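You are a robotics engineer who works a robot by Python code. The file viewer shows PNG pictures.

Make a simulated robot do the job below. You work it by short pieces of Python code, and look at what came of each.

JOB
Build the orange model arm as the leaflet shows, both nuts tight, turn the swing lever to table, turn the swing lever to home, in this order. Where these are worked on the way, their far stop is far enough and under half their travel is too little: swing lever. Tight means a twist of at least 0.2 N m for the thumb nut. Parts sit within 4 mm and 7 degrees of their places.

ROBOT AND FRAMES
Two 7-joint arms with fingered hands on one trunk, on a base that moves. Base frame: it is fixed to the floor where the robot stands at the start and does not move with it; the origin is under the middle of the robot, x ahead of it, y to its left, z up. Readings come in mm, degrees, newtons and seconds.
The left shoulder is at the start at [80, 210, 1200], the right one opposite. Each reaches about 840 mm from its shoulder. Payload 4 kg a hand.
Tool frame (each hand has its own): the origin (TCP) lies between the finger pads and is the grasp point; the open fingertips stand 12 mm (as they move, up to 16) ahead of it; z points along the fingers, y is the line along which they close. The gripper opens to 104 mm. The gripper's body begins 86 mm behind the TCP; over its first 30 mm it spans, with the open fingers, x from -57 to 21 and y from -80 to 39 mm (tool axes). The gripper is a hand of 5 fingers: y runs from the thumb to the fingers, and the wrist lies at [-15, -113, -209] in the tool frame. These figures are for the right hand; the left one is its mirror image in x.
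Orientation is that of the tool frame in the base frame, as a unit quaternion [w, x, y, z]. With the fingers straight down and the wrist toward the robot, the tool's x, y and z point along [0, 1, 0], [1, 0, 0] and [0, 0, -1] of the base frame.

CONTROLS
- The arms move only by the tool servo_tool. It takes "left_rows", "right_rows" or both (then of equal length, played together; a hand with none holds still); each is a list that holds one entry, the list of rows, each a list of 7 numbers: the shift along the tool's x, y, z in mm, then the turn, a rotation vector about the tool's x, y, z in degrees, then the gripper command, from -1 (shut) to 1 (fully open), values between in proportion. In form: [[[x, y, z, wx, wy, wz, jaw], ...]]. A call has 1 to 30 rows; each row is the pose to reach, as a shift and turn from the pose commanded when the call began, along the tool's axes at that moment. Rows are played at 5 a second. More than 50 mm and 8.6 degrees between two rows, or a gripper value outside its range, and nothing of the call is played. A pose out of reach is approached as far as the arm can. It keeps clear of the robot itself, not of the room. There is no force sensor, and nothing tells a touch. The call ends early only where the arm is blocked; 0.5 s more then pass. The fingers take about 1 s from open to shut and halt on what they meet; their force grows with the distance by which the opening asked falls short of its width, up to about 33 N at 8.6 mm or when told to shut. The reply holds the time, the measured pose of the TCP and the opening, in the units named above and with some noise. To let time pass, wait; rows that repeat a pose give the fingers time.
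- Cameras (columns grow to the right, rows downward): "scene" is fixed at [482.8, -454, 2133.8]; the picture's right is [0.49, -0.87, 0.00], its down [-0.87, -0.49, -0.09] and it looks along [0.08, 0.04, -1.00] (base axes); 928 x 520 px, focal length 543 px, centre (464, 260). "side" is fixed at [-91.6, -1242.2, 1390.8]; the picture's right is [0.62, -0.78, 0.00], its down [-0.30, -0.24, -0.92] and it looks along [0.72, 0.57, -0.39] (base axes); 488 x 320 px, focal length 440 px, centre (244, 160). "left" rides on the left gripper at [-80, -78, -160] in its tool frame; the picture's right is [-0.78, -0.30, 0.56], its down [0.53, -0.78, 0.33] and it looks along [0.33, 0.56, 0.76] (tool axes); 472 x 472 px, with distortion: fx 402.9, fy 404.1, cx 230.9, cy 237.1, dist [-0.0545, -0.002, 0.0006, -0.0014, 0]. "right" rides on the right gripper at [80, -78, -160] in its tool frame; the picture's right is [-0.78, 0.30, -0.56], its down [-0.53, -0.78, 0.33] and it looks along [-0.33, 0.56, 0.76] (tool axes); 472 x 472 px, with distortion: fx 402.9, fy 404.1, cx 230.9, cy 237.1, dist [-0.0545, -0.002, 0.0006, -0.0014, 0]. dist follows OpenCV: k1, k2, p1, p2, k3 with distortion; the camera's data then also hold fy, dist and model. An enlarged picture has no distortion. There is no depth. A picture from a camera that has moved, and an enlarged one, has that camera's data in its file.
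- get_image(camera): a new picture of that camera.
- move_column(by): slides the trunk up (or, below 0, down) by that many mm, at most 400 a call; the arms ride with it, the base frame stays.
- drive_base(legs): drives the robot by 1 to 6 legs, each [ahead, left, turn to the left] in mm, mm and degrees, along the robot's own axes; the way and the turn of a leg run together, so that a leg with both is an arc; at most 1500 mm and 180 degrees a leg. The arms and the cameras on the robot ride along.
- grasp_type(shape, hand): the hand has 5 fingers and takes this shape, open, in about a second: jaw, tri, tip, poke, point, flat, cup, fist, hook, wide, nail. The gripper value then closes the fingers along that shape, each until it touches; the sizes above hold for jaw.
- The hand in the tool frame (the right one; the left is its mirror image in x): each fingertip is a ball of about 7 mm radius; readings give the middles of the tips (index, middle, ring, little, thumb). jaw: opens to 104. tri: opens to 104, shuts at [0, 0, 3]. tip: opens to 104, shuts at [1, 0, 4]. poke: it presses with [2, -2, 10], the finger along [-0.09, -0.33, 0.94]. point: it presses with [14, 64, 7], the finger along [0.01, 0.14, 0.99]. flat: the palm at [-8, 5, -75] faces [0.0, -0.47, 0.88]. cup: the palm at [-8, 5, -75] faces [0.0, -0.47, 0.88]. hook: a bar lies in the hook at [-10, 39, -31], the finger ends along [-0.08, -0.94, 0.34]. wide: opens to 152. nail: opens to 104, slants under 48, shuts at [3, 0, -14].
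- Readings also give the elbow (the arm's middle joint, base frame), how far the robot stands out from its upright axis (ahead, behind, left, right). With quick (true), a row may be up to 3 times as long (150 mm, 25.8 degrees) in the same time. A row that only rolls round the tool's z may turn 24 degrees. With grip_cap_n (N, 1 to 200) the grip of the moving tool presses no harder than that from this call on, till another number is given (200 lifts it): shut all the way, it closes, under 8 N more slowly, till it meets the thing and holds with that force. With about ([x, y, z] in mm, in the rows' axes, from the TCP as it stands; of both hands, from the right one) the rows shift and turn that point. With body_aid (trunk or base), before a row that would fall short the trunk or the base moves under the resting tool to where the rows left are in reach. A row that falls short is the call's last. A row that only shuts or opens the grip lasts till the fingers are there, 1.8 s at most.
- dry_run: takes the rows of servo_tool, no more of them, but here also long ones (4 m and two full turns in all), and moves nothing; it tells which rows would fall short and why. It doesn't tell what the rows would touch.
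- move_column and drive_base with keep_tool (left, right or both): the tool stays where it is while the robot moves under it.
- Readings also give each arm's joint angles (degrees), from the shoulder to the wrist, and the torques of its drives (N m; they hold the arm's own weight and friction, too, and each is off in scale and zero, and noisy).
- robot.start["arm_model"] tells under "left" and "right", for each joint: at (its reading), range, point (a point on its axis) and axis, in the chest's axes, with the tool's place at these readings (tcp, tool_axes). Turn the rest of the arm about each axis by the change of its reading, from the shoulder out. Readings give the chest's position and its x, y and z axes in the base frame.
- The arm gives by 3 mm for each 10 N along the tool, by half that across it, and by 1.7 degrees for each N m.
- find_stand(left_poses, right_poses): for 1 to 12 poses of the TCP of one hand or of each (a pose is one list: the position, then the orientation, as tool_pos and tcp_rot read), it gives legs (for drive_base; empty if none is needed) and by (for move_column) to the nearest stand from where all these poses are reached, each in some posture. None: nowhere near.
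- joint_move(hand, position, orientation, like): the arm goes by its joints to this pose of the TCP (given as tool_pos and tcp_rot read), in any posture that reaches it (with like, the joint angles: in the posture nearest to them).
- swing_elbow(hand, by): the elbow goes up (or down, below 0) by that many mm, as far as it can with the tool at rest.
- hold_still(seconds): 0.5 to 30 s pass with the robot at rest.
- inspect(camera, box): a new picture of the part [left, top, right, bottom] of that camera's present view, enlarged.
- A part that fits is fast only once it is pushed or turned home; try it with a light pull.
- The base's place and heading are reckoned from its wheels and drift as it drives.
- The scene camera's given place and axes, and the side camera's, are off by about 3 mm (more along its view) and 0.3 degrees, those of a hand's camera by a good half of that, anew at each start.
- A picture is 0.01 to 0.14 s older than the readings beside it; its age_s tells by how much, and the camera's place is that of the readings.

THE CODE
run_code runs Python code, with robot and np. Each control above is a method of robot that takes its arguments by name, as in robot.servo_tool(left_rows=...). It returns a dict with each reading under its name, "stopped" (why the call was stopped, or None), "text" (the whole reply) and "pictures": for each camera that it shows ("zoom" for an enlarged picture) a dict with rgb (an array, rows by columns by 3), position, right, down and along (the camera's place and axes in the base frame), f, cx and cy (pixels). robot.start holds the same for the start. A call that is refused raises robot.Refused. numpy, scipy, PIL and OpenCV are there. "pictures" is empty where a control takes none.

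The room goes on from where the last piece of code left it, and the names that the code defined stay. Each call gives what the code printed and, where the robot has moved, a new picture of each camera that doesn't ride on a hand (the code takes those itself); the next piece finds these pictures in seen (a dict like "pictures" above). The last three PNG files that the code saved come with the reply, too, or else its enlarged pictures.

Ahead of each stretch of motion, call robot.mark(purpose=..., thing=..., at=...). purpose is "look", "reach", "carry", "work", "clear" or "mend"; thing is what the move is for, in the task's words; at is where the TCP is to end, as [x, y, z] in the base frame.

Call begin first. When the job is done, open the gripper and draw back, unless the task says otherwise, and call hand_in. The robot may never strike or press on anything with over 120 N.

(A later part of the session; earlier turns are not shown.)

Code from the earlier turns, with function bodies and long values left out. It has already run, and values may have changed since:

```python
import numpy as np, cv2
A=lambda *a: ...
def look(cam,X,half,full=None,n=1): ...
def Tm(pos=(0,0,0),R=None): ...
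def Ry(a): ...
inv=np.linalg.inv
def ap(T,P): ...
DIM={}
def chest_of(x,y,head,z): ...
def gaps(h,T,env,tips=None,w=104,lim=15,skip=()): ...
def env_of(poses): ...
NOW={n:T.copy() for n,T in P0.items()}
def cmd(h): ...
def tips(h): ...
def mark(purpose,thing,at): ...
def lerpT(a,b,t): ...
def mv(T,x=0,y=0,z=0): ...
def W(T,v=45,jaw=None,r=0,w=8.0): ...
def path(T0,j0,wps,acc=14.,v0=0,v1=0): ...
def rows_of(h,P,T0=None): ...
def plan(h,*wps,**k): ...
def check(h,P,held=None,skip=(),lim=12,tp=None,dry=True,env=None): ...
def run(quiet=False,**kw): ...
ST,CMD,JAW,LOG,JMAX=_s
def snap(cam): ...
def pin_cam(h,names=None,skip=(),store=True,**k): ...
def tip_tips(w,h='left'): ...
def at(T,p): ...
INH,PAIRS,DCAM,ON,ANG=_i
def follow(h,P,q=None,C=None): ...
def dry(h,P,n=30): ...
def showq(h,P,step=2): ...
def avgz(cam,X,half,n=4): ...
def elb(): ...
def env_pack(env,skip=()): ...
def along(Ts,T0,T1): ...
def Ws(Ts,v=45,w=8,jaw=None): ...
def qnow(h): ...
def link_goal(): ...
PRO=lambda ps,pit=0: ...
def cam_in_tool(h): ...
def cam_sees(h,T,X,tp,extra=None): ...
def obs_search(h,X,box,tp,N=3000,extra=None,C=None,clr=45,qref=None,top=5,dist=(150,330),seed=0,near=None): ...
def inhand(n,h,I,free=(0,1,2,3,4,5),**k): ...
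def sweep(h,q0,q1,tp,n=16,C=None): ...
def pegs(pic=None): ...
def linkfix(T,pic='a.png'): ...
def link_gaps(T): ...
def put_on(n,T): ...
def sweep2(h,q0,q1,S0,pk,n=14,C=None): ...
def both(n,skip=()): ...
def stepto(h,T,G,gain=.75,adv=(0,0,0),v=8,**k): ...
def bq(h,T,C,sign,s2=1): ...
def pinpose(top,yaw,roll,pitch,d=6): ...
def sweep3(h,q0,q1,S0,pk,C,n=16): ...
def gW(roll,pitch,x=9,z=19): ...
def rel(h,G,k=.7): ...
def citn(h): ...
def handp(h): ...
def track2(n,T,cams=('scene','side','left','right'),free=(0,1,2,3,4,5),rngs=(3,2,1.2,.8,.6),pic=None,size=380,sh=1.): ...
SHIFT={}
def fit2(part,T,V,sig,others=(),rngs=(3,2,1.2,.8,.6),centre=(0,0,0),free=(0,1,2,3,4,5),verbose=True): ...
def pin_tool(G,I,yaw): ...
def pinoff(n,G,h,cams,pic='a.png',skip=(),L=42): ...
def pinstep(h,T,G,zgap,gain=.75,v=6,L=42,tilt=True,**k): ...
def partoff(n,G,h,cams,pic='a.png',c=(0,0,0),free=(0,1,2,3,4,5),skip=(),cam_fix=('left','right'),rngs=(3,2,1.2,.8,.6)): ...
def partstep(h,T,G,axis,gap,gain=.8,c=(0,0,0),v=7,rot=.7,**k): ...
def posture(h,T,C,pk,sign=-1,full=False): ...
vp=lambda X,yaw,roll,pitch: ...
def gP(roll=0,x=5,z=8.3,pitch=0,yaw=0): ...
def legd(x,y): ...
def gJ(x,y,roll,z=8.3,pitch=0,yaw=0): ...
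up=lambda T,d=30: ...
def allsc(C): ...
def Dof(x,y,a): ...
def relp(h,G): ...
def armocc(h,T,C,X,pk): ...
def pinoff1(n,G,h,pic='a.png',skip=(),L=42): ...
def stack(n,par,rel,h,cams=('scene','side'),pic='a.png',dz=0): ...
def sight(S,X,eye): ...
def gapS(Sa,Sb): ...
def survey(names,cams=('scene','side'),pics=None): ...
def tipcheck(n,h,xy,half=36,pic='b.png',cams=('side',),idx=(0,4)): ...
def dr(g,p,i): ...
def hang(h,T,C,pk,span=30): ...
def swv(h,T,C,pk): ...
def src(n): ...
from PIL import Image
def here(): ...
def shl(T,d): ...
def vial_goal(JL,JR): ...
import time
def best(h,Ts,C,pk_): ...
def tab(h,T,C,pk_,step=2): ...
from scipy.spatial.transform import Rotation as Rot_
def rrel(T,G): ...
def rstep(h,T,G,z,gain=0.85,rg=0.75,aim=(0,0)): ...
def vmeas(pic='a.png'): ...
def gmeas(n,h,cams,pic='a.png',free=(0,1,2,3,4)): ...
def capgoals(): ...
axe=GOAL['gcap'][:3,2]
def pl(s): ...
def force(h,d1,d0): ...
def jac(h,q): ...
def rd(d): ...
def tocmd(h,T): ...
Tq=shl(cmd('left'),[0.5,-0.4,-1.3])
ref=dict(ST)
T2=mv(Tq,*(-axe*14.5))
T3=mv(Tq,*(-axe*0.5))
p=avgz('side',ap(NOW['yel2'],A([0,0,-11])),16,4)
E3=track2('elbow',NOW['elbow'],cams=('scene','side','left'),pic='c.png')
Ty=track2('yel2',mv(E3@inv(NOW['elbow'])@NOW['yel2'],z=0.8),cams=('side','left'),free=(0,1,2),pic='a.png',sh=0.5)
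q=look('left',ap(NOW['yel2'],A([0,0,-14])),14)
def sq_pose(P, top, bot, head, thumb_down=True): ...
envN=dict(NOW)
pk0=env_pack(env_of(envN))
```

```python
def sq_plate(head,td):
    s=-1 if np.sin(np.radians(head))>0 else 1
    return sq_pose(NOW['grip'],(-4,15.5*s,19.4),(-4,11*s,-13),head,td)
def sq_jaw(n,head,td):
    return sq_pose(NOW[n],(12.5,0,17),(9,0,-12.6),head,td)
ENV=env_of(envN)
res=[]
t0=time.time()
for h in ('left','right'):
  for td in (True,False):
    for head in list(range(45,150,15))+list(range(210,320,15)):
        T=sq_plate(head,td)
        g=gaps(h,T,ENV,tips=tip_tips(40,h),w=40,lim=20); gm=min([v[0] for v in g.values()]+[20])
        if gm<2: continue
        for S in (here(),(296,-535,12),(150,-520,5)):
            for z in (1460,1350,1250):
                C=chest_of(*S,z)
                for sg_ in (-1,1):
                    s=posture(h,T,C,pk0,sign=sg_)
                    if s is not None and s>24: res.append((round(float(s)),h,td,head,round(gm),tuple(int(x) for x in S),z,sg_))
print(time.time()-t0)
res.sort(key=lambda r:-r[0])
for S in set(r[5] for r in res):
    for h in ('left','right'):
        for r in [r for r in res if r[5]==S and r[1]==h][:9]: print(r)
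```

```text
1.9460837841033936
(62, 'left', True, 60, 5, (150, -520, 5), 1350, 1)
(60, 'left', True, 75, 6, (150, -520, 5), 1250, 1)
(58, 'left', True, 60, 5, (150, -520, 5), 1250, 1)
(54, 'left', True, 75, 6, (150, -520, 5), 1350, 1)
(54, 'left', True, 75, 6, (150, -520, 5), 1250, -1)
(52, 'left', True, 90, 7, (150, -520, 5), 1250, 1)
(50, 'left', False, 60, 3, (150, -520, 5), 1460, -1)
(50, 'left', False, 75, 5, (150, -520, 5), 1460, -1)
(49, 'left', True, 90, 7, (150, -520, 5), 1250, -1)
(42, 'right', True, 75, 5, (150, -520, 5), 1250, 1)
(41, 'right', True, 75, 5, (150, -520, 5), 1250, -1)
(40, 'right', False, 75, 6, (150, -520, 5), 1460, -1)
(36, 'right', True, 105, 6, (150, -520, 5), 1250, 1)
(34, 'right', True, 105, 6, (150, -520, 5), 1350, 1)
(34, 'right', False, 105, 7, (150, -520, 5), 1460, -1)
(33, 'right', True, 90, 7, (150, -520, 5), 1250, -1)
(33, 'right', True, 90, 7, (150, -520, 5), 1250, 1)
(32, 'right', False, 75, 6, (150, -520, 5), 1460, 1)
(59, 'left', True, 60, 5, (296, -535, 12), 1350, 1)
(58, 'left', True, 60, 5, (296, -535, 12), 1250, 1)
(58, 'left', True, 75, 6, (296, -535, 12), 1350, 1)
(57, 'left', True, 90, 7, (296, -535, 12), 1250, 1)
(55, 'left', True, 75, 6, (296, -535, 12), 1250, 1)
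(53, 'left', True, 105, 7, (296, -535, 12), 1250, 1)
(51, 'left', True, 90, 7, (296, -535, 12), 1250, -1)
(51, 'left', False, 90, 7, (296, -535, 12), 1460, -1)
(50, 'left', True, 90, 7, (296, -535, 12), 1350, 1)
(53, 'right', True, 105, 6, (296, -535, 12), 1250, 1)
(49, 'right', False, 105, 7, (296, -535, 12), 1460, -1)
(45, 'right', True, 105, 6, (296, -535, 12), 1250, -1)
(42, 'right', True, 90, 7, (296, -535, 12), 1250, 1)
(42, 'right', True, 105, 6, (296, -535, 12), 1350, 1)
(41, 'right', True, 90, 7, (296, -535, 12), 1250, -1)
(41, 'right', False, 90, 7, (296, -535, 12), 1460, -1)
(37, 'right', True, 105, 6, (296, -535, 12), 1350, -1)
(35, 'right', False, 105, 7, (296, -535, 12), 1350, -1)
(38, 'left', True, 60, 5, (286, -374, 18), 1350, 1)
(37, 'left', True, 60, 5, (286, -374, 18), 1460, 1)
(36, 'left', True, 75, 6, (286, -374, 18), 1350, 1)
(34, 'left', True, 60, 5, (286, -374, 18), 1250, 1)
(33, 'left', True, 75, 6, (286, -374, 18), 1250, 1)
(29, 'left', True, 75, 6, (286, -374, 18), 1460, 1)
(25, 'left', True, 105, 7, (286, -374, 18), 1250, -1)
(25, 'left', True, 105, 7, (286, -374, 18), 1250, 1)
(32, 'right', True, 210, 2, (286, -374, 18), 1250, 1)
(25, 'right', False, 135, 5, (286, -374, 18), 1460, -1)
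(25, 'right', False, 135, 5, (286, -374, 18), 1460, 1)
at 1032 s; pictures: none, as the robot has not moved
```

```python
for z in (1460,1250):
    C=chest_of(*here(),z)
    for head in (60,68,75):
        print(z,head,'plate',posture('left',sq_plate(head,True),C,pk0,sign=1,full=True))
for n in ('jawR','jawL'):
    for head in (30,45,60,75,90):
        T=sq_jaw(n,head,True)
        print(n,head,gaps('left',T,ENV,tips=tip_tips(32,'left'),w=32,lim=7),[round(float(posture('left',T,chest_of(*here(),z),pk0,sign=1) or -99)) for z in (1460,1250)])
print(ST['left_joint angles'])
```

```text
1460 60 plate (np.float64(36.85360651766298), array([-64., -11.,  27.,  67., -12.,  76.,   8.]), 96)
1460 68 plate (np.float64(35.421036163016836), array([-69., -12.,  23.,  66.,   1.,  76.,  -6.]), 100)
1460 75 plate (np.float64(29.479704442112194), array([-78., -12.,  23.,  65.,  13.,  78., -18.]), 100)
1250 60 plate (np.float64(34.49620113686204), array([-61., -18.,  26., 113., -18.,  39.,  22.]), 96)
1250 68 plate (np.float64(33.9599429319333), array([-66., -20.,  22., 113.,   3.,  37.,  -5.]), 100)
1250 75 plate (np.float64(33.342452580558046), array([-74., -20.,  22., 113.,  21.,  40., -28.]), 100)
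jawR 30 {'wrist': (-11.3, 'tip'), 'grip': (-10.4, 'f2'), 'jawR': (-0.2, 'f1'), 'tube': (-2.7, 'palm'), 'yel1': (-0.8, 'palm'), 'vial': (2.1, 'tip')} [21, 21]
jawR 45 {'wrist': (-1.2, 'f3'), 'grip': (-10.7, 'f2'), 'jawR': (-3.3, 'f1'), 'vial': (2.1, 'tip')} [39, 29]
jawR 60 {'wrist': (5.2, 'th'), 'grip': (-0.8, 'f2'), 'jawR': (1.4, 'f1'), 'vial': (2.1, 'tip')} [37, 26]
jawR 75 {'grip': (3.7, 'tip'), 'jawR': (6.3, 'tip'), 'vial': (2.1, 'tip')} [24, 25]
jawR 90 {'grip': (3.7, 'tip'), 'jawR': (6.3, 'tip'), 'vial': (2.1, 'tip')} [18, 18]
jawL 30 {'wrist': (-20.1, 'palm'), 'grip': (-9.5, 'f2'), 'jawR': (-0.2, 'f1'), 'jawL': (-0.2, 'f1'), 'tube': (-21.8, 'palm'), 'yel1': (-16.1, 'palm'), 'elbow': (-0.4, 'wrist'), 'blue1': (-7.4, 'wrist'), 'vial': (2.3, 'tip')} [5, 5]
jawL 45 {'wrist': (-11.4, 'f2'), 'grip': (-9.6, 'f2'), 'jawR': (-3.4, 'f1'), 'jawL': (-3.3, 'f1'), 'tube': (-1.3, 'palm'), 'yel1': (-2.0, 'palm'), 'vial': (1.5, 'tip')} [30, 33]
jawL 60 {'wrist': (-8.7, 'f2'), 'grip': (-10.3, 'tip'), 'jawR': (-7.7, 'f1'), 'jawL': (1.4, 'f1'), 'vial': (-0.1, 'f0')} [31, 30]
jawL 75 {'wrist': (-0.8, 'f2'), 'grip': (-11.6, 'f2'), 'jawR': (-12.6, 'f1'), 'jawL': (6.3, 'f2'), 'vial': (-1.3, 'f0')} [28, 29]
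jawL 90 {'wrist': (0.5, 'f2'), 'grip': (-10.9, 'f1'), 'jawR': (-13.5, 'f1'), 'jawL': (6.9, 'tip'), 'vial': (-1.5, 'f0')} [29, 31]
[43.2, 31.4, -59.0, 117.6, 39.7, -92.3, -6.0]
at 1032 s; pictures: none, as the robot has not moved
```

```python
SQ=sq_plate(66,True)
print(np.round(SQ,2))
SQ0=shl(SQ,[0,0,-38])
Ln=mv(Tq,*(-axe*2.2))
Lu=mv(Ln,z=24)
def via(s,p): return at(lerpT(Lu,SQ0,s),A(p))
P2=path(Ln,28.,[W(Lu,v=10,jaw=28,r=10),W(via(0.15,(100,-35,372)),v=20,jaw=34,r=25),W(via(0.5,(165,-62,335)),v=20,jaw=44,r=30),W(via(0.85,(205,-66,300)),v=16,jaw=46,r=15),W(SQ0,v=12,jaw=46)],acc=5)
check('left',P2,lim=25,dry=False,tp=lambda w:tip_tips(w,'left')); showq('left',P2,1)
PL=[(Ln,0.),(Ln,20.),(Ln,28.)]+P2
print(len(PL)); dry('left',PL)
```

```text
[[ -0.89   0.1    0.44 228.39]
 [  0.43  -0.14   0.89 -19.13]
 [  0.15   0.99   0.08 296.17]
 [  0.     0.     0.     1.  ]]
left 20 rows; margin 12 end q [  42.  -25.  -33.   70.  126.  -94. -154.] gaps {'tube/tip': (12.9, 0), 'yel2/tip': (6.3, 1), 'elbow/tip': (5.2, 0), 'gcap/f2': (12.2, 0), 'gcap/tip': (14.1, 1), 'wrist/tip': (19.0, 19), 'grip/tip': (19.0, 19)}
   [ 60.  -1. 341.] [ 42  32 -58 117  40 -92  -6] 23
   [ 60.  -1. 348.] [ 41  32 -56 117  40 -94  -5] 21
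   [ 61.  -1. 358.] [ 39  34 -54 118  41 -95  -4] 20
   [ 70.  -9. 365.] [ 36  28 -49 122  38 -97  -8] 18
   [ 83. -20. 368.] [ 36  20 -47 127  34 -95 -12] 20
   [ 97. -31. 369.] [ 34   9 -42 132  31 -91 -21] 15
   [113. -40. 365.] [ 25  -5 -30 135  31 -82 -32] 12
   [128. -46. 356.] [ 27 -20 -28 135  37 -70 -49] 12
   [143. -53. 348.] [ 25 -31 -22 133  50 -61 -66] 14
   [157. -58. 339.] [ 25 -39 -19 129  66 -56 -86] 18
   [169. -62. 331.] [  27  -42  -17  122   82  -58 -104] 24
   [179. -63. 323.] [  25  -42  -16  115   96  -60 -118] 24
   [188. -64. 315.] [  25  -40  -16  106  107  -65 -129] 26
   [197. -65. 307.] [  28  -38  -18   97  114  -73 -138] 28
   [204. -65. 301.] [  31  -35  -20   90  118  -80 -144] 28
   [207. -61. 298.] [  33  -31  -23   83  122  -84 -148] 24
   [209. -58. 296.] [  36  -29  -27   78  124  -88 -151] 21
   [210. -55. 294.] [  39  -27  -30   74  125  -91 -153] 19
   [211. -54. 293.] [  41  -26  -32   71  126  -93 -154] 18
   [212. -53. 293.] [  42  -25  -33   70  126  -94 -154] 18
23
at 1032 s; pictures: scene, side
```

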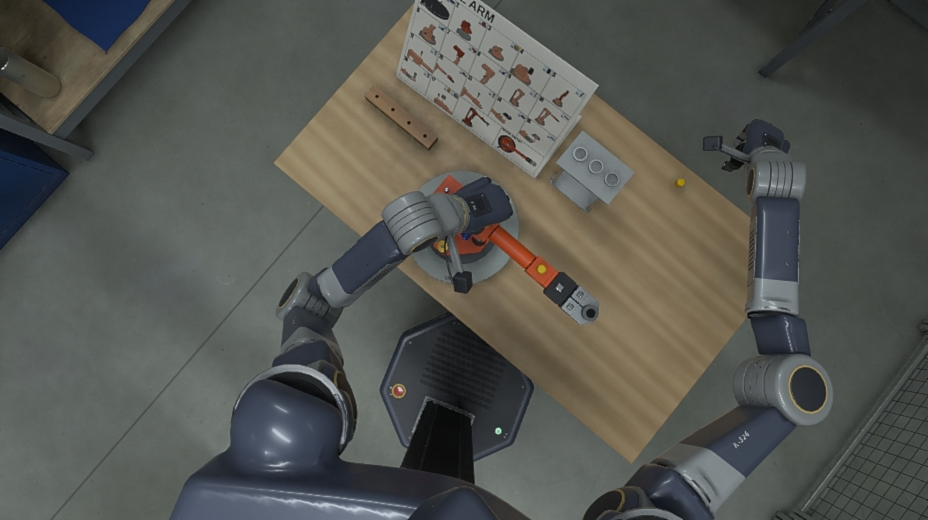

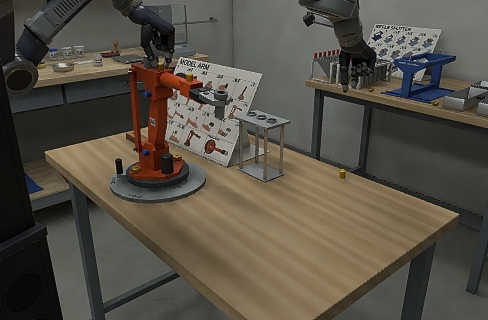

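```python
def mkpath(head,hmid=None):
    SQ=sq_plate(head,True); SQ0=shl(SQ,[0,0,-38])
    def via(s,p,dy=0):
        T=at(lerpT(Lu,SQ0,s),A(p)); T[:3,:3]=Rot_.from_euler('z',dy,degrees=True).as_matrix()@T[:3,:3]; return T
    d=hmid or 0
    return SQ,SQ0,path(Ln,28.,[W(Lu,v=10,jaw=28,r=10),W(via(0.15,(100,-35,372),d*0.6),v=20,jaw=34,r=25),W(via(0.5,(165,-62,335),d),v=20,jaw=44,r=30),W(via(0.85,(205,-66,300),d*0.5),v=16,jaw=46,r=15),W(SQ0,v=12,jaw=46),W(SQ,v=10,jaw=44)],acc=5)
for head,hm in ((66,0),(66,12),(66,24),(80,0),(90,0)):
    SQ,SQ0,P=mkpath(head,hm)
    print('==',head,hm)
    r=robot.dry_run(left_rows=rows_of('left',P)) if False else None
    check('left',P,lim=8,tp=lambda w:tip_tips(w,'left'))
    F=follow('left',P)
    print([np.round(f[0]).astype(int).tolist() for f in F[5::4]] if isinstance(F,list) else type(F))
```

```text
== 66 0
left 23 rows; margin 12 end q [  48.  -22.  -45.   67.  129.  -88. -157.] gaps {'yel2/tip': (6.3, 0), 'elbow/tip': (5.3, 0), 'wrist/tip': (5.6, 20), 'wrist/f0': (6.1, 22), 'grip/f1': (7.2, 22)}
  dry: every row is in reach
[[37, 8, -45, 132, 31, -90, -21], [28, -40, -20, 128, 67, -58, -89], [28, -37, -18, 96, 115, -74, -139], [42, -25, -33, 70, 126, -94, -154], [47, -22, -44, 67, 129, -89, -157]]
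== 66 12
left 23 rows; margin 9 end q [-61. -11.  19.  67.  -4.  75.  -2.] gaps {'yel2/tip': (6.3, 0), 'elbow/tip': (5.3, 0), 'wrist/tip': (5.5, 20), 'wrist/f0': (6.1, 22), 'grip/f1': (7.2, 22)}
  dry: every row is in reach
[[25, 5, -37, 134, 21, -89, -16], [-27, -40, -4, 129, 23, -7, -30], [-47, -32, 1, 95, 6, 50, -13], [-50, -17, 10, 71, -6, 78, -1], [-60, -11, 18, 67, -5, 76, -2]]
== 66 24
left 24 rows; margin 8 end q [-16. -11. -13.  67. -19.  77.   6.] gaps {'yel2/tip': (6.3, 0), 'elbow/tip': (5.4, 0), 'wrist/tip': (5.5, 21), 'wrist/f0': (6.1, 23), 'grip/f1': (7.2, 23)}
  dry: every row is in reach
[[9, 7, -24, 134, 15, -92, -11], [-1, -44, -27, 131, -11, -11, -11], [-10, -38, -17, 100, -16, 45, -2], [-19, -20, -8, 74, -19, 76, 6], [-18, -12, -11, 68, -19, 78, 7]]
== 80 0
left 23 rows; margin 10 end q [-40.  -9.  -7.  65.   7.  79. -20.] gaps {'yel2/tip': (6.3, 0), 'elbow/tip': (5.3, 0), 'grip/f1': (7.6, 22)}
  dry: left hand would fall short: row 19, 20, 21, 22, 23 (row 19: the arm would meet the robot's body; short by 8.0 mm and 0.0 degrees; another posture of the arm reaches the last pose; with body_aid the robot looks for a place from which the rows are in reach)
[[-8, 4, 0, 133, 25, -91, -24], [-39, -40, 6, 129, 28, -8, -31], [-49, -32, -2, 95, 15, 52, -24], [-48, -15, -4, 68, 11, 82, -23], [-41, -10, -7, 65, 7, 79, -20]]
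== 90 0
left 23 rows; margin 9 end q [-32.  -7. -22.  61.  18.  84. -33.] gaps {'yel2/tip': (6.3, 0), 'elbow/tip': (5.4, 0)}
  dry: left hand would fall short: row 15, 16, 17, 18, 19, 20, 21, 22, 23 (row 15: the arm would meet the robot's body; short by 6.0 mm and 4.0 degrees; another posture of the arm reaches the last pose; with body_aid the robot looks for a place from which the rows are in reach)
[[30, 4, -41, 134, 23, -88, -20], [-23, -41, -8, 129, 29, -7, -43], [-38, -31, -12, 93, 18, 55, -34], [-35, -12, -22, 64, 18, 87, -35], [-34, -7, -21, 61, 19, 85, -33]]
at 1032 s; pictures: scene, side
```

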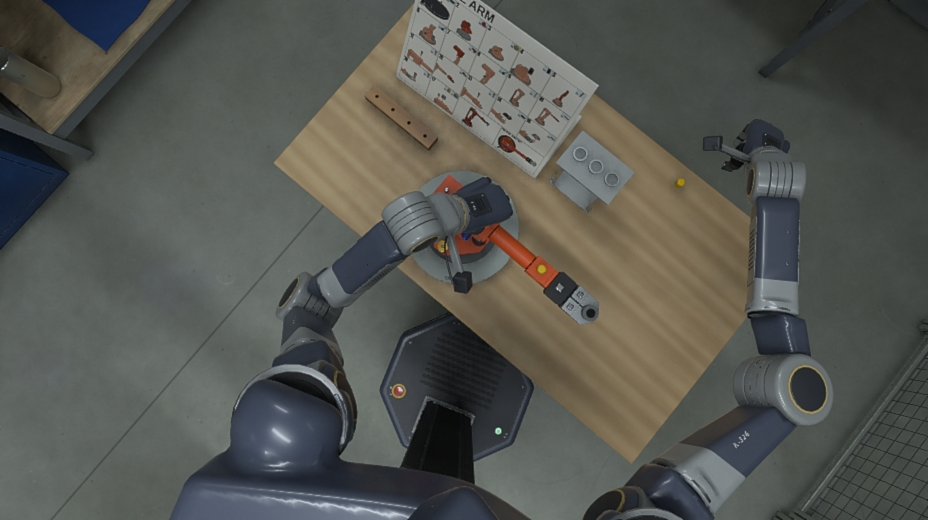

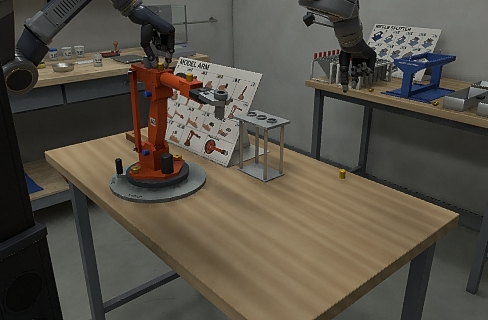

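```python
SQ=sq_plate(64,True); SQ0=shl(SQ,[0,0,-38])
def via(s,p,dy=0):
    T=at(lerpT(Lu,SQ0,s),A(p)); T[:3,:3]=Rot_.from_euler('z',dy,degrees=True).as_matrix()@T[:3,:3]; return T
d=17
P2=path(Ln,28.,[W(Lu,v=10,jaw=28,r=10),W(via(0.15,(100,-35,372),d*0.6),v=20,jaw=34,r=25,w=7),W(via(0.5,(165,-62,335),d),v=20,jaw=44,r=30,w=7),W(via(0.85,(205,-66,300),d*0.5),v=16,jaw=46,r=15,w=7),W(SQ0,v=12,jaw=46,w=7)],acc=5)
PL=[(Ln,0.),(Ln,20.),(Ln,28.)]+P2
check('left',PL,lim=16,tp=lambda w:tip_tips(max(w,16),'left'))
r=robot.dry_run
mark('reach','gripper plate',SQ0)
run(left=PL)
print(ST['left_elbow'],ST['chest position'])
DCAM.clear()
ps=[snap('left')]; Image.fromarray(ps[0]['rgb']).resize((800,800)).save('a.png')
```

```text
left 25 rows; margin 8 end q [-35. -16.   4.  70. -16.  79.   7.] gaps {'tube/tip': (10.5, 2), 'yel2/tip': (0.3, 0), 'elbow/tip': (2.8, 2), 'gcap/f2': (10.4, 2), 'gcap/tip': (14.1, 4)}
  dry: every row is in reach
left t 1039.5 at [210.51 -52.27 292.91] off [ 0.28  0.12 -0.33] [-0.12  0.14 -0.19] w 45.5 q [-88. -22.  29.  70.  12.  79. -10.]
[239.8, -220.8, 1187.4] [223.9, -561.6, 1459.0]
at 1039 s; pictures: scene, side, a.png
```

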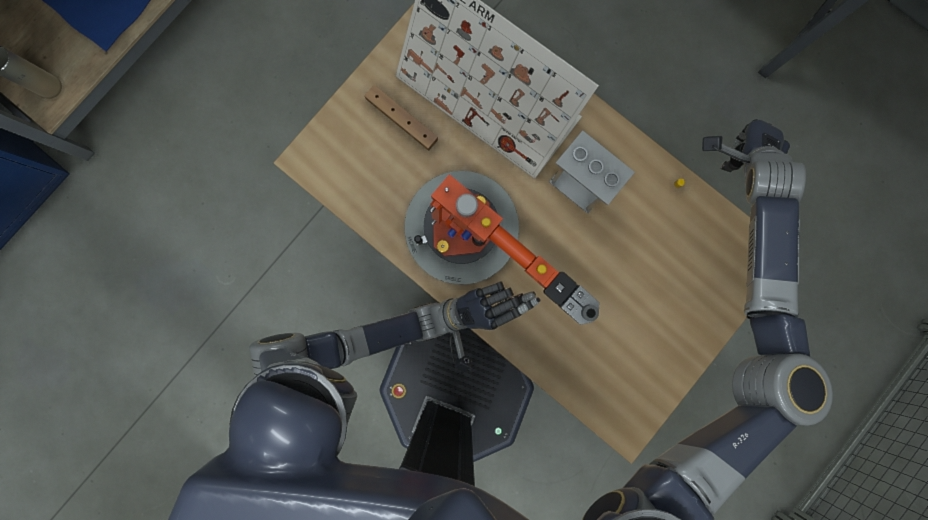

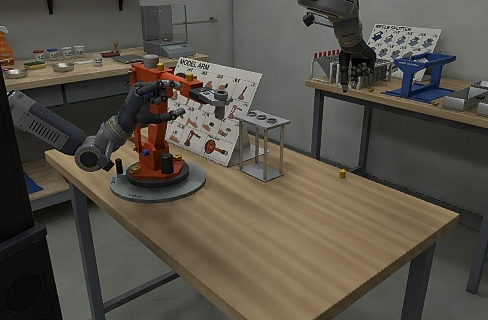

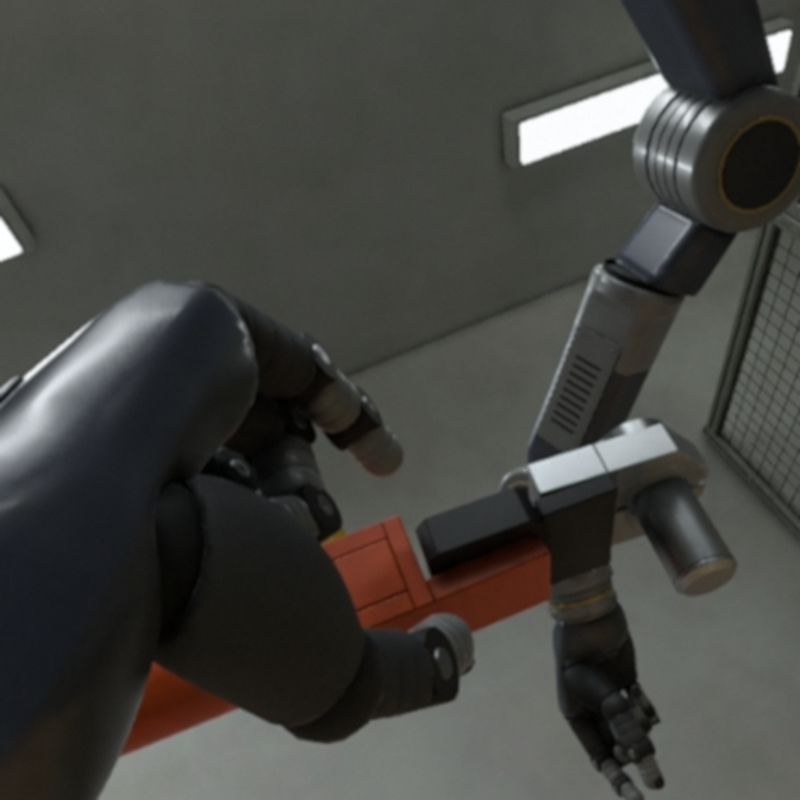

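```python
def relshow(pairs):
    for n,p_ in pairs:
        r=inv(NOW[p_])@NOW[n]; print(n,'on',p_,np.round(r[:3,3],1),np.round(np.degrees(Rot_.from_matrix(r[:3,:3]).as_rotvec()),1))
NOW['elbow']=track2('elbow',NOW['elbow'],cams=('scene','side'))
NOW['yel2']=track2('yel2',NOW['yel2'],cams=('scene','side'),free=(0,1,2))
NOW['wrist']=track2('wrist',NOW['wrist'],cams=('scene','side','left'),pic='a.png'); s1=SHIFT['left'].copy()
NOW['grip']=track2('grip',NOW['grip'],cams=('scene','side','left'),pic='b.png'); s2=SHIFT['left'].copy()
NOW['jawR']=track2('jawR',NOW['jawR'],cams=('scene','side','left'),pic='c.png'); s3=SHIFT['left'].copy()
NOW['jawL']=track2('jawL',NOW['jawL'],cams=('scene','side'))
NOW['vial']=track2('vial',NOW['vial'],cams=('scene','side','left'),free=(0,1,2,3,4))
PAIRS=(('wrist','elbow'),('grip','wrist'),('jawL','grip'),('jawR','grip'),('yel2','elbow'))
relshow(PAIRS); print(s1,s2,s3)
```

```text
elbow ['scene', 'side'] fit2: n [485, 331] med 0.15 in 0.81 [np.int64(610)] moved [-0.43 -0.73  0.04  0.31  0.04 -0.15] sd [0.21 0.19 0.23 0.12 0.08 0.07] shifts [[0.1, 0.2, 0.1], [-0.1, -0.2, -0.1]]
yel2 ['scene', 'side'] fit2: n [84, 84] med 0.14 in 0.92 [np.int64(146)] moved [-0.27 -0.87 -0.02] sd [0.24 0.21 0.25] shifts [[0.1, 0.2, 0.0], [-0.1, -0.2, -0.0]]
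wrist ['scene', 'side', 'left'] fit2: n [276, 243, 136] med 0.10 in 0.78 [np.int64(496)] moved [-0.21 -1.03 -0.43  0.23  0.17 -0.1 ] sd [0.2  0.18 0.22 0.17 0.15 0.14] shifts [[0.1, 0.1, 0.0], [-0.1, -0.1, -0.0], [0.0, -0.5, 0.6]]
grip ['scene', 'side', 'left'] fit2: n [401, 278, 209] med 0.17 in 0.76 [np.int64(613)] moved [-0.54 -0.91  0.62 -0.13 -0.31 -0.03] sd [0.19 0.19 0.23 0.17 0.18 0.13] shifts [[0.1, 0.1, 0.0], [-0.1, -0.1, -0.0], [-0.0, -1.4, 0.4]]
jawR ['scene', 'side', 'left'] fit2: n [180, 173, 144] med 0.11 in 0.83 [np.int64(391)] moved [-0.15 -0.91  0.01  0.52  0.2  -0.15] sd [0.21 0.19 0.23 0.34 0.2  0.18] shifts [[0.1, 0.2, 0.0], [-0.1, -0.2, -0.0], [0.4, -0.5, 0.3]]
jawL ['scene', 'side'] fit2: n [145, 106] med 0.12 in 0.84 [np.int64(205)] moved [-0.05 -0.93  0.19  0.88 -0.09 -0.33] sd [0.22 0.21 0.25 0.64 0.35 0.36] shifts [[0.0, 0.0, 0.0], [-0.0, -0.0, -0.0]]
vial ['scene', 'side', 'left'] fit2: n [152, 218, 101] med 0.09 in 0.84 [np.int64(387)] moved [ 0.17 -0.98 -0.12 -0.14 -0.28] sd [0.21 0.21 0.22 0.24 0.23] shifts [[0.1, 0.2, 0.0], [-0.1, -0.2, -0.1], [0.3, -0.2, 0.5]]
wrist on elbow [143.3  -1.3  22.2] [-0.1  1.1 -1.3]
grip on wrist [47.4  0.2  9.2] [-0.5  2.8 -0.2]
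jawL on grip [34.6 14.1  7.8] [0.9 3.3 0.2]
jawR on grip [ 34.7 -13.6   7.1] [0.9 3.  0. ]
yel2 on elbow [16.4 -0.1 74. ] [-0.4 -0.9  0. ]
[ 0.02 -0.54  0.62] [-0.04 -1.35  0.35] [ 0.41 -0.48  0.31]
at 1039 s; pictures: a.png, b.png, c.png
```

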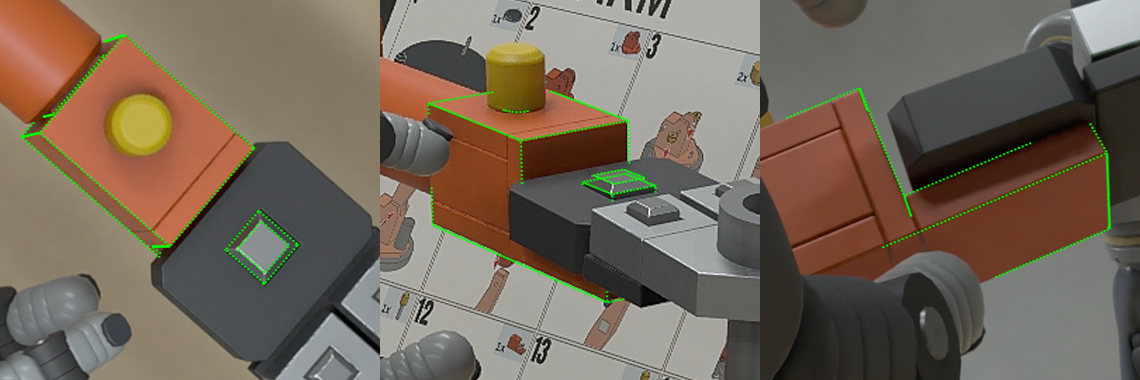

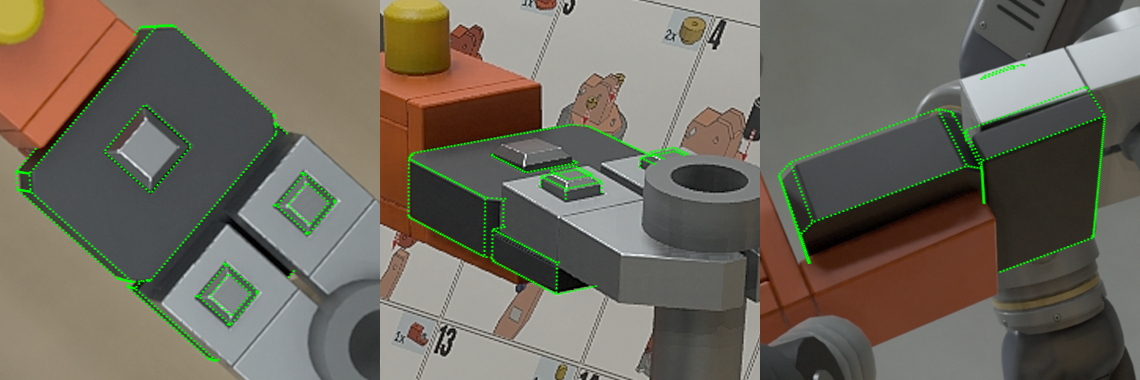

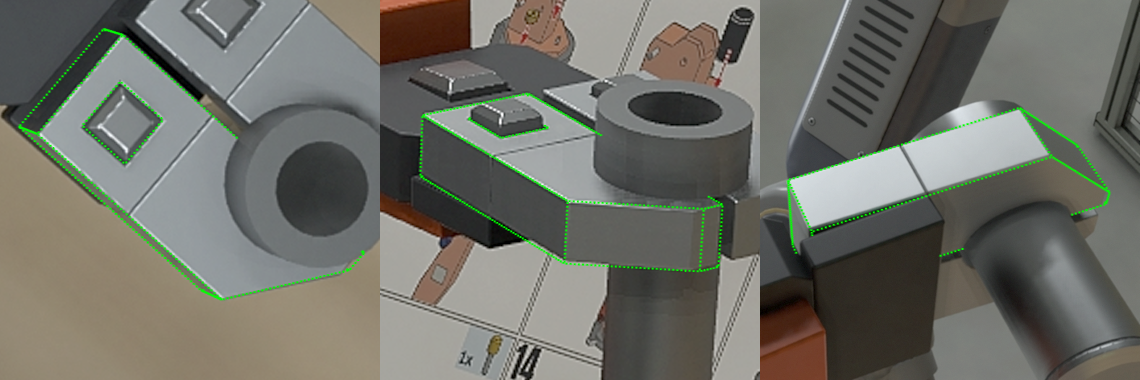

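```python
SQ=mv(sq_plate(64,True),z=-0.5)
sm=A([0.1,-0.7,0.45])
SQc=tocmd('left',mv(SQ,*sm))
print(np.round(SQc[:3,3]-cmd('left')[:3,3],1))
PL=plan('left',W(SQc,v=10,jaw=38),acc=4)
check('left',PL,lim=8,tp=lambda w:tip_tips(w,'left'))
mark('reach','gripper plate',SQc)
run(left=PL)
def tipsin(h,T,s): return ap(inv(T)@mv(handp(h),*(-s)),tips(h)[[0,4]])
Wt=track2('wrist',NOW['wrist'],cams=('scene','side','left'),pic='a.png'); s1=SHIFT['left'].copy()
Pt=track2('grip',NOW['grip'],cams=('scene','side','left'),pic='b.png'); s2=SHIFT['left'].copy()
print(np.round(tipsin('left',Pt,(s1+s2)/2),1))
```

```text
[16.6 31.6  4. ]
left 7 rows; margin 20 end q [-87. -14.  36.  67.   4.  75.  -5.] gaps {'grip/tip': (7.5, 2), 'wrist/tip': (5.3, 3), 'wrist/f0': (4.7, 5)}
  dry: every row is in reach
left t 1041.4 at [227.69 -21.6  296.72] off [ 0.81 -0.79 -0.52] [-0.03  0.1  -0.08] w 38.2 q [-90. -16.  37.  67.   7.  76.  -7.]
wrist ['scene', 'side', 'left'] fit2: n [276, 147, 105] med 0.14 in 0.80 [np.int64(395)] moved [ 0.1   0.06  0.13 -0.32 -0.09 -0.17] sd [0.21 0.2  0.25 0.27 0.26 0.16] shifts [[-0.0, 0.0, 0.0], [-0.0, -0.0, -0.0], [0.7, -0.3, 0.4]]
grip ['scene', 'side', 'left'] fit2: n [354, 269, 221] med 0.16 in 0.73 [np.int64(574)] moved [ 0.09  0.07 -0.01 -0.21 -0.01 -0.11] sd [0.19 0.18 0.23 0.17 0.19 0.15] shifts [[0.0, 0.1, 0.0], [-0.1, -0.1, -0.0], [1.4, 0.2, 1.0]]
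[[ -4.6 -17.3  29.7]
 [ -5.  -11.1 -25.1]]
at 1041 s; pictures: scene, side, a.png, b.png
```

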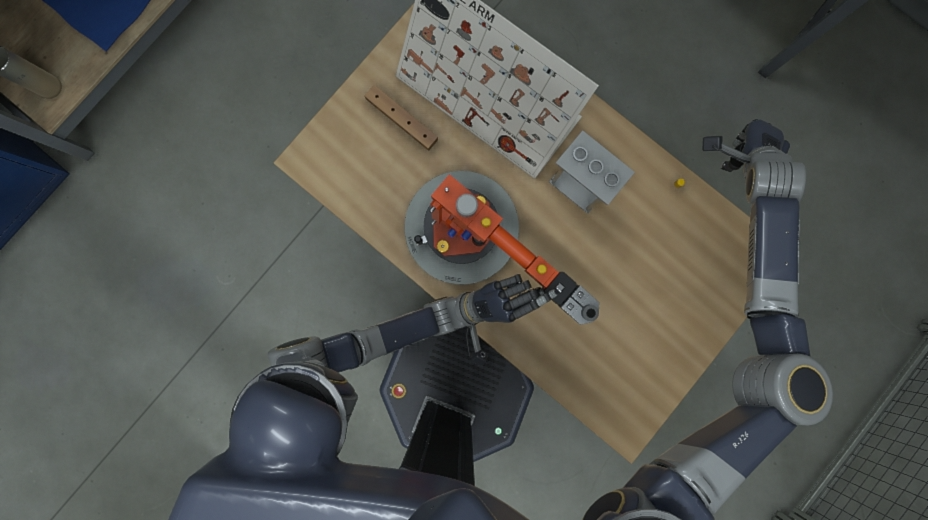

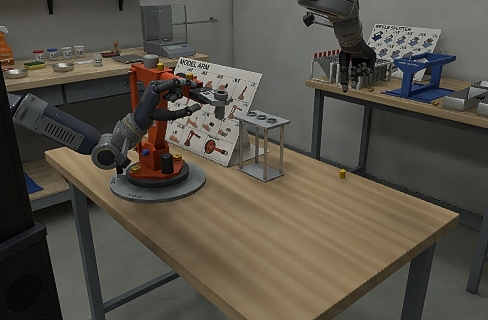

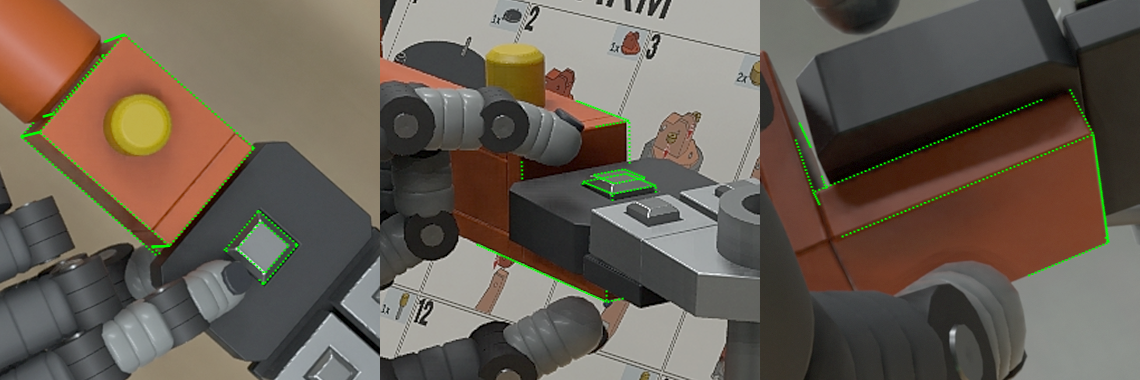

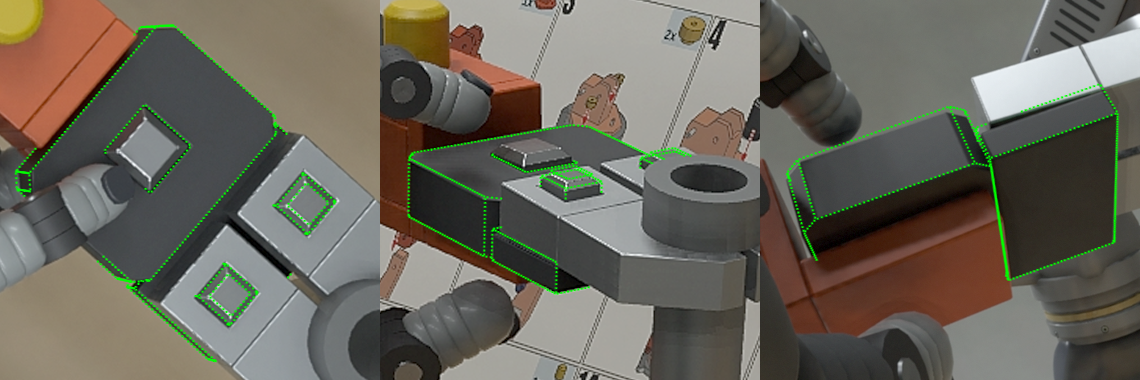

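```python
Tq=mv(cmd('left'),0.3,0.8,0.1)
mark('work','gripper plate',Tq)
run(left=[(Tq,32.),(Tq,24.),(Tq,0.),(Tq,0.),(Tq,0.)],grip_cap_n=40)
Wt=track2('wrist',NOW['wrist'],cams=('scene','side','left'),pic='a.png'); s1=SHIFT['left'].copy()
Pg=Wt@mv(np.eye(4),47.6,0,8.0)
Pt=track2('grip',Pg,cams=('scene','side','left'),pic='b.png'); s2=SHIFT['left'].copy()
r=inv(Wt)@Pt; print('grip on wrist',np.round(r[:3,3],1),np.round(np.degrees(Rot_.from_matrix(r[:3,:3]).as_rotvec()),1))
print(np.round(tipsin('left',Pt,(s1+s2)/2),1))
p=avgz('side',ap(NOW['grip'],A([15,-10,5])),55,3); Image.fromarray((255*(p['rgb']/255.)**0.7).astype(np.uint8)).resize((900,int(900*p['rgb'].shape[0]/p['rgb'].shape[1])),Image.LANCZOS).save('c.png')
```

```text
left t 1048.5 at [227.49 -20.01 295.12] off [ 0.32  0.01 -2.22] [-0.15  0.12 -0.18] w 19.0 q [-90. -15.  37.  67.   7.  76.  -6.]
wrist ['scene', 'side', 'left'] fit2: n [266, 147, 92] med 0.13 in 0.84 [np.int64(397)] moved [-0.39 -0.31  1.65 -0.29 -0.58 -0.2 ] sd [0.21 0.2  0.24 0.28 0.25 0.16] shifts [[-0.0, 0.0, 0.0], [-0.0, 0.0, -0.0], [1.1, -1.1, 0.8]]
grip ['scene', 'side', 'left'] fit2: n [370, 235, 192] med 0.17 in 0.71 [np.int64(526)] moved [-0.12  0.45  0.23  0.22 -0.19 -0.03] sd [0.19 0.18 0.23 0.18 0.2  0.14] shifts [[-0.0, 0.1, 0.0], [-0.0, -0.0, -0.0], [1.2, -1.4, 0.7]]
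grip on wrist [47.5  0.5  8.2] [ 0.2 -0.2 -0. ]
[[ -3.5 -16.1  17.3]
 [ -5.5 -13.5 -13.1]]
at 1059 s; pictures: scene, side, a.png, b.png, c.png
```

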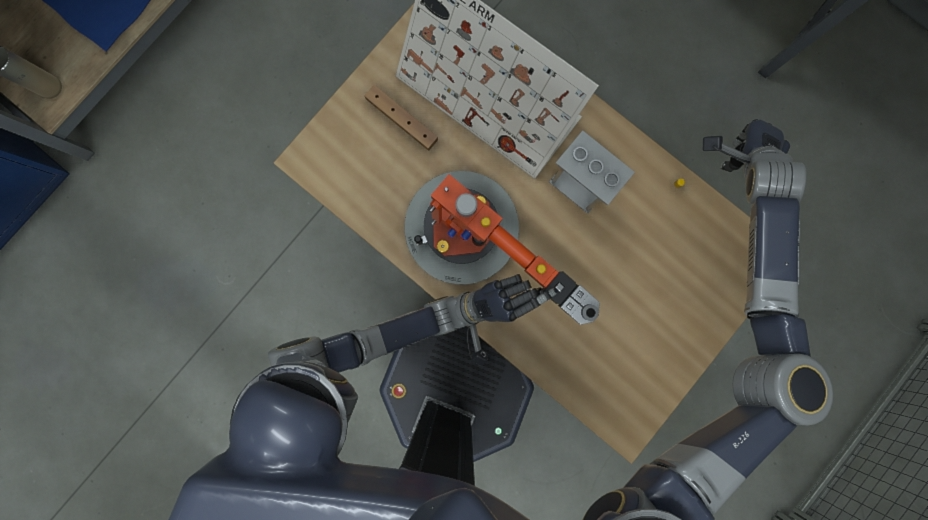

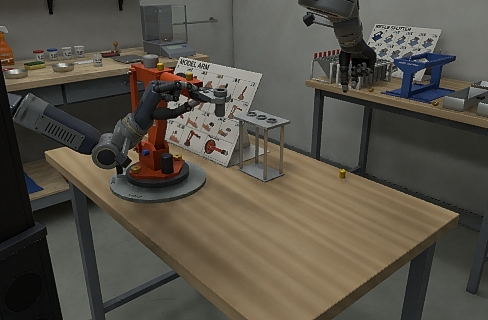

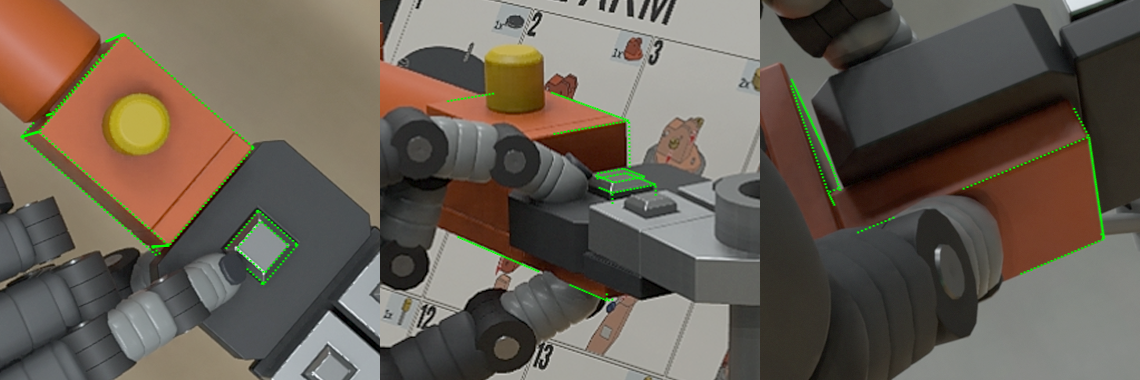

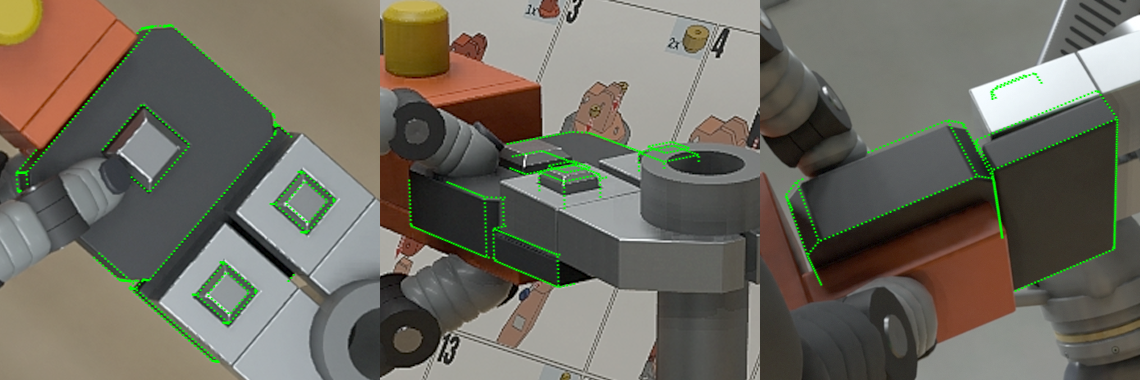

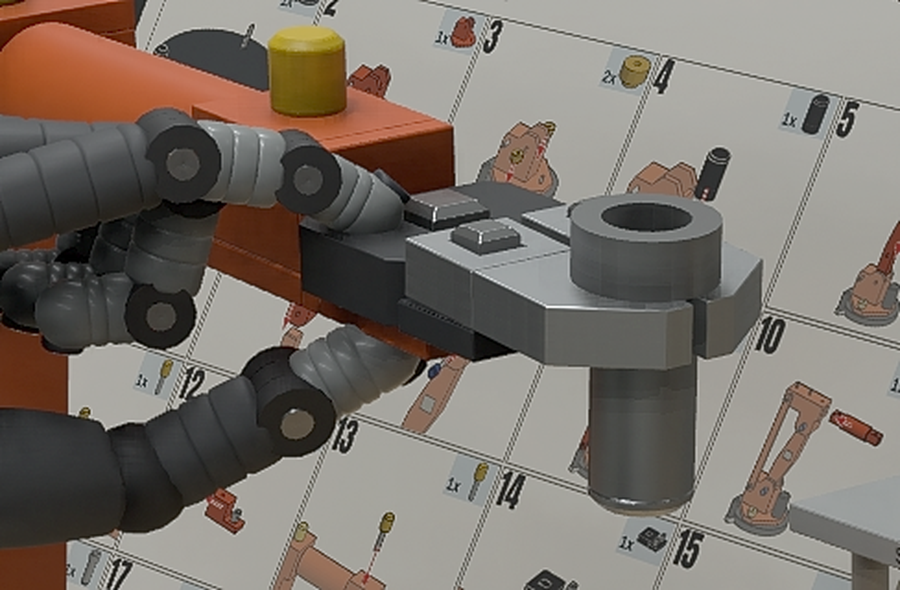

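```python
print(ST['left_gripper_width'],tips('left')[[0,4]])
mark('clear','gripper plate',Tq)
run(left=[(Tq,22.),(Tq,30.),(Tq,38.)])
Wt=track2('wrist',NOW['wrist'],cams=('scene','side','left'),pic='a.png'); s1=SHIFT['left'].copy()
Pt=track2('grip',Wt@mv(np.eye(4),47.6,0,8.4)@Tm(Ry(1.4),[0,0,0]) if False else Wt@inv(NOW['wrist'])@lerpT(NOW['grip'],NOW['wrist']@mv(np.eye(4),47.6,0,8.0),0.5),cams=('scene','side','left'),pic='b.png'); s2=SHIFT['left'].copy()
r=inv(Wt)@Pt; print('grip on wrist',np.round(r[:3,3],1),np.round(np.degrees(Rot_.from_matrix(r[:3,:3]).as_rotvec()),1))
p=avgz('side',ap(NOW['grip'],A([15,-10,5])),55,3); Image.fromarray((255*(p['rgb']/255.)**0.7).astype(np.uint8)).resize((900,int(900*p['rgb'].shape[0]/p['rgb'].shape[1])),Image.LANCZOS).save('c.png')
```

```text
19.0 [[  0.   15.2   2.6]
 [ -0.4 -15.3   1.3]]
left t 1061.4 at [227.2  -20.07 295.52] off [ 0.02 -0.05 -1.82] [-0.05  0.   -0.34] w 38.6 q [-90. -15.  37.  67.   7.  76.  -6.]
wrist ['scene', 'side', 'left'] fit2: n [284, 155, 99] med 0.11 in 0.82 [np.int64(416)] moved [ 0.25  0.68  0.14 -0.49 -0.21 -0.12] sd [0.21 0.2  0.23 0.25 0.19 0.16] shifts [[-0.0, 0.0, 0.0], [-0.0, 0.0, -0.0], [1.0, -0.8, 0.7]]
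grip ['scene', 'side', 'left'] fit2: n [336, 231, 233] med 0.18 in 0.72 [np.int64(546)] moved [ 0.08  0.21  0.07 -0.1   1.23  0.05] sd [0.19 0.19 0.23 0.17 0.18 0.16] shifts [[-0.0, 0.1, 0.0], [-0.0, -0.1, -0.0], [1.7, -0.5, 1.1]]
grip on wrist [47.4  0.3  9. ] [-0.4  2.6 -0. ]
at 1061 s; pictures: scene, side, a.png, b.png, c.png
```

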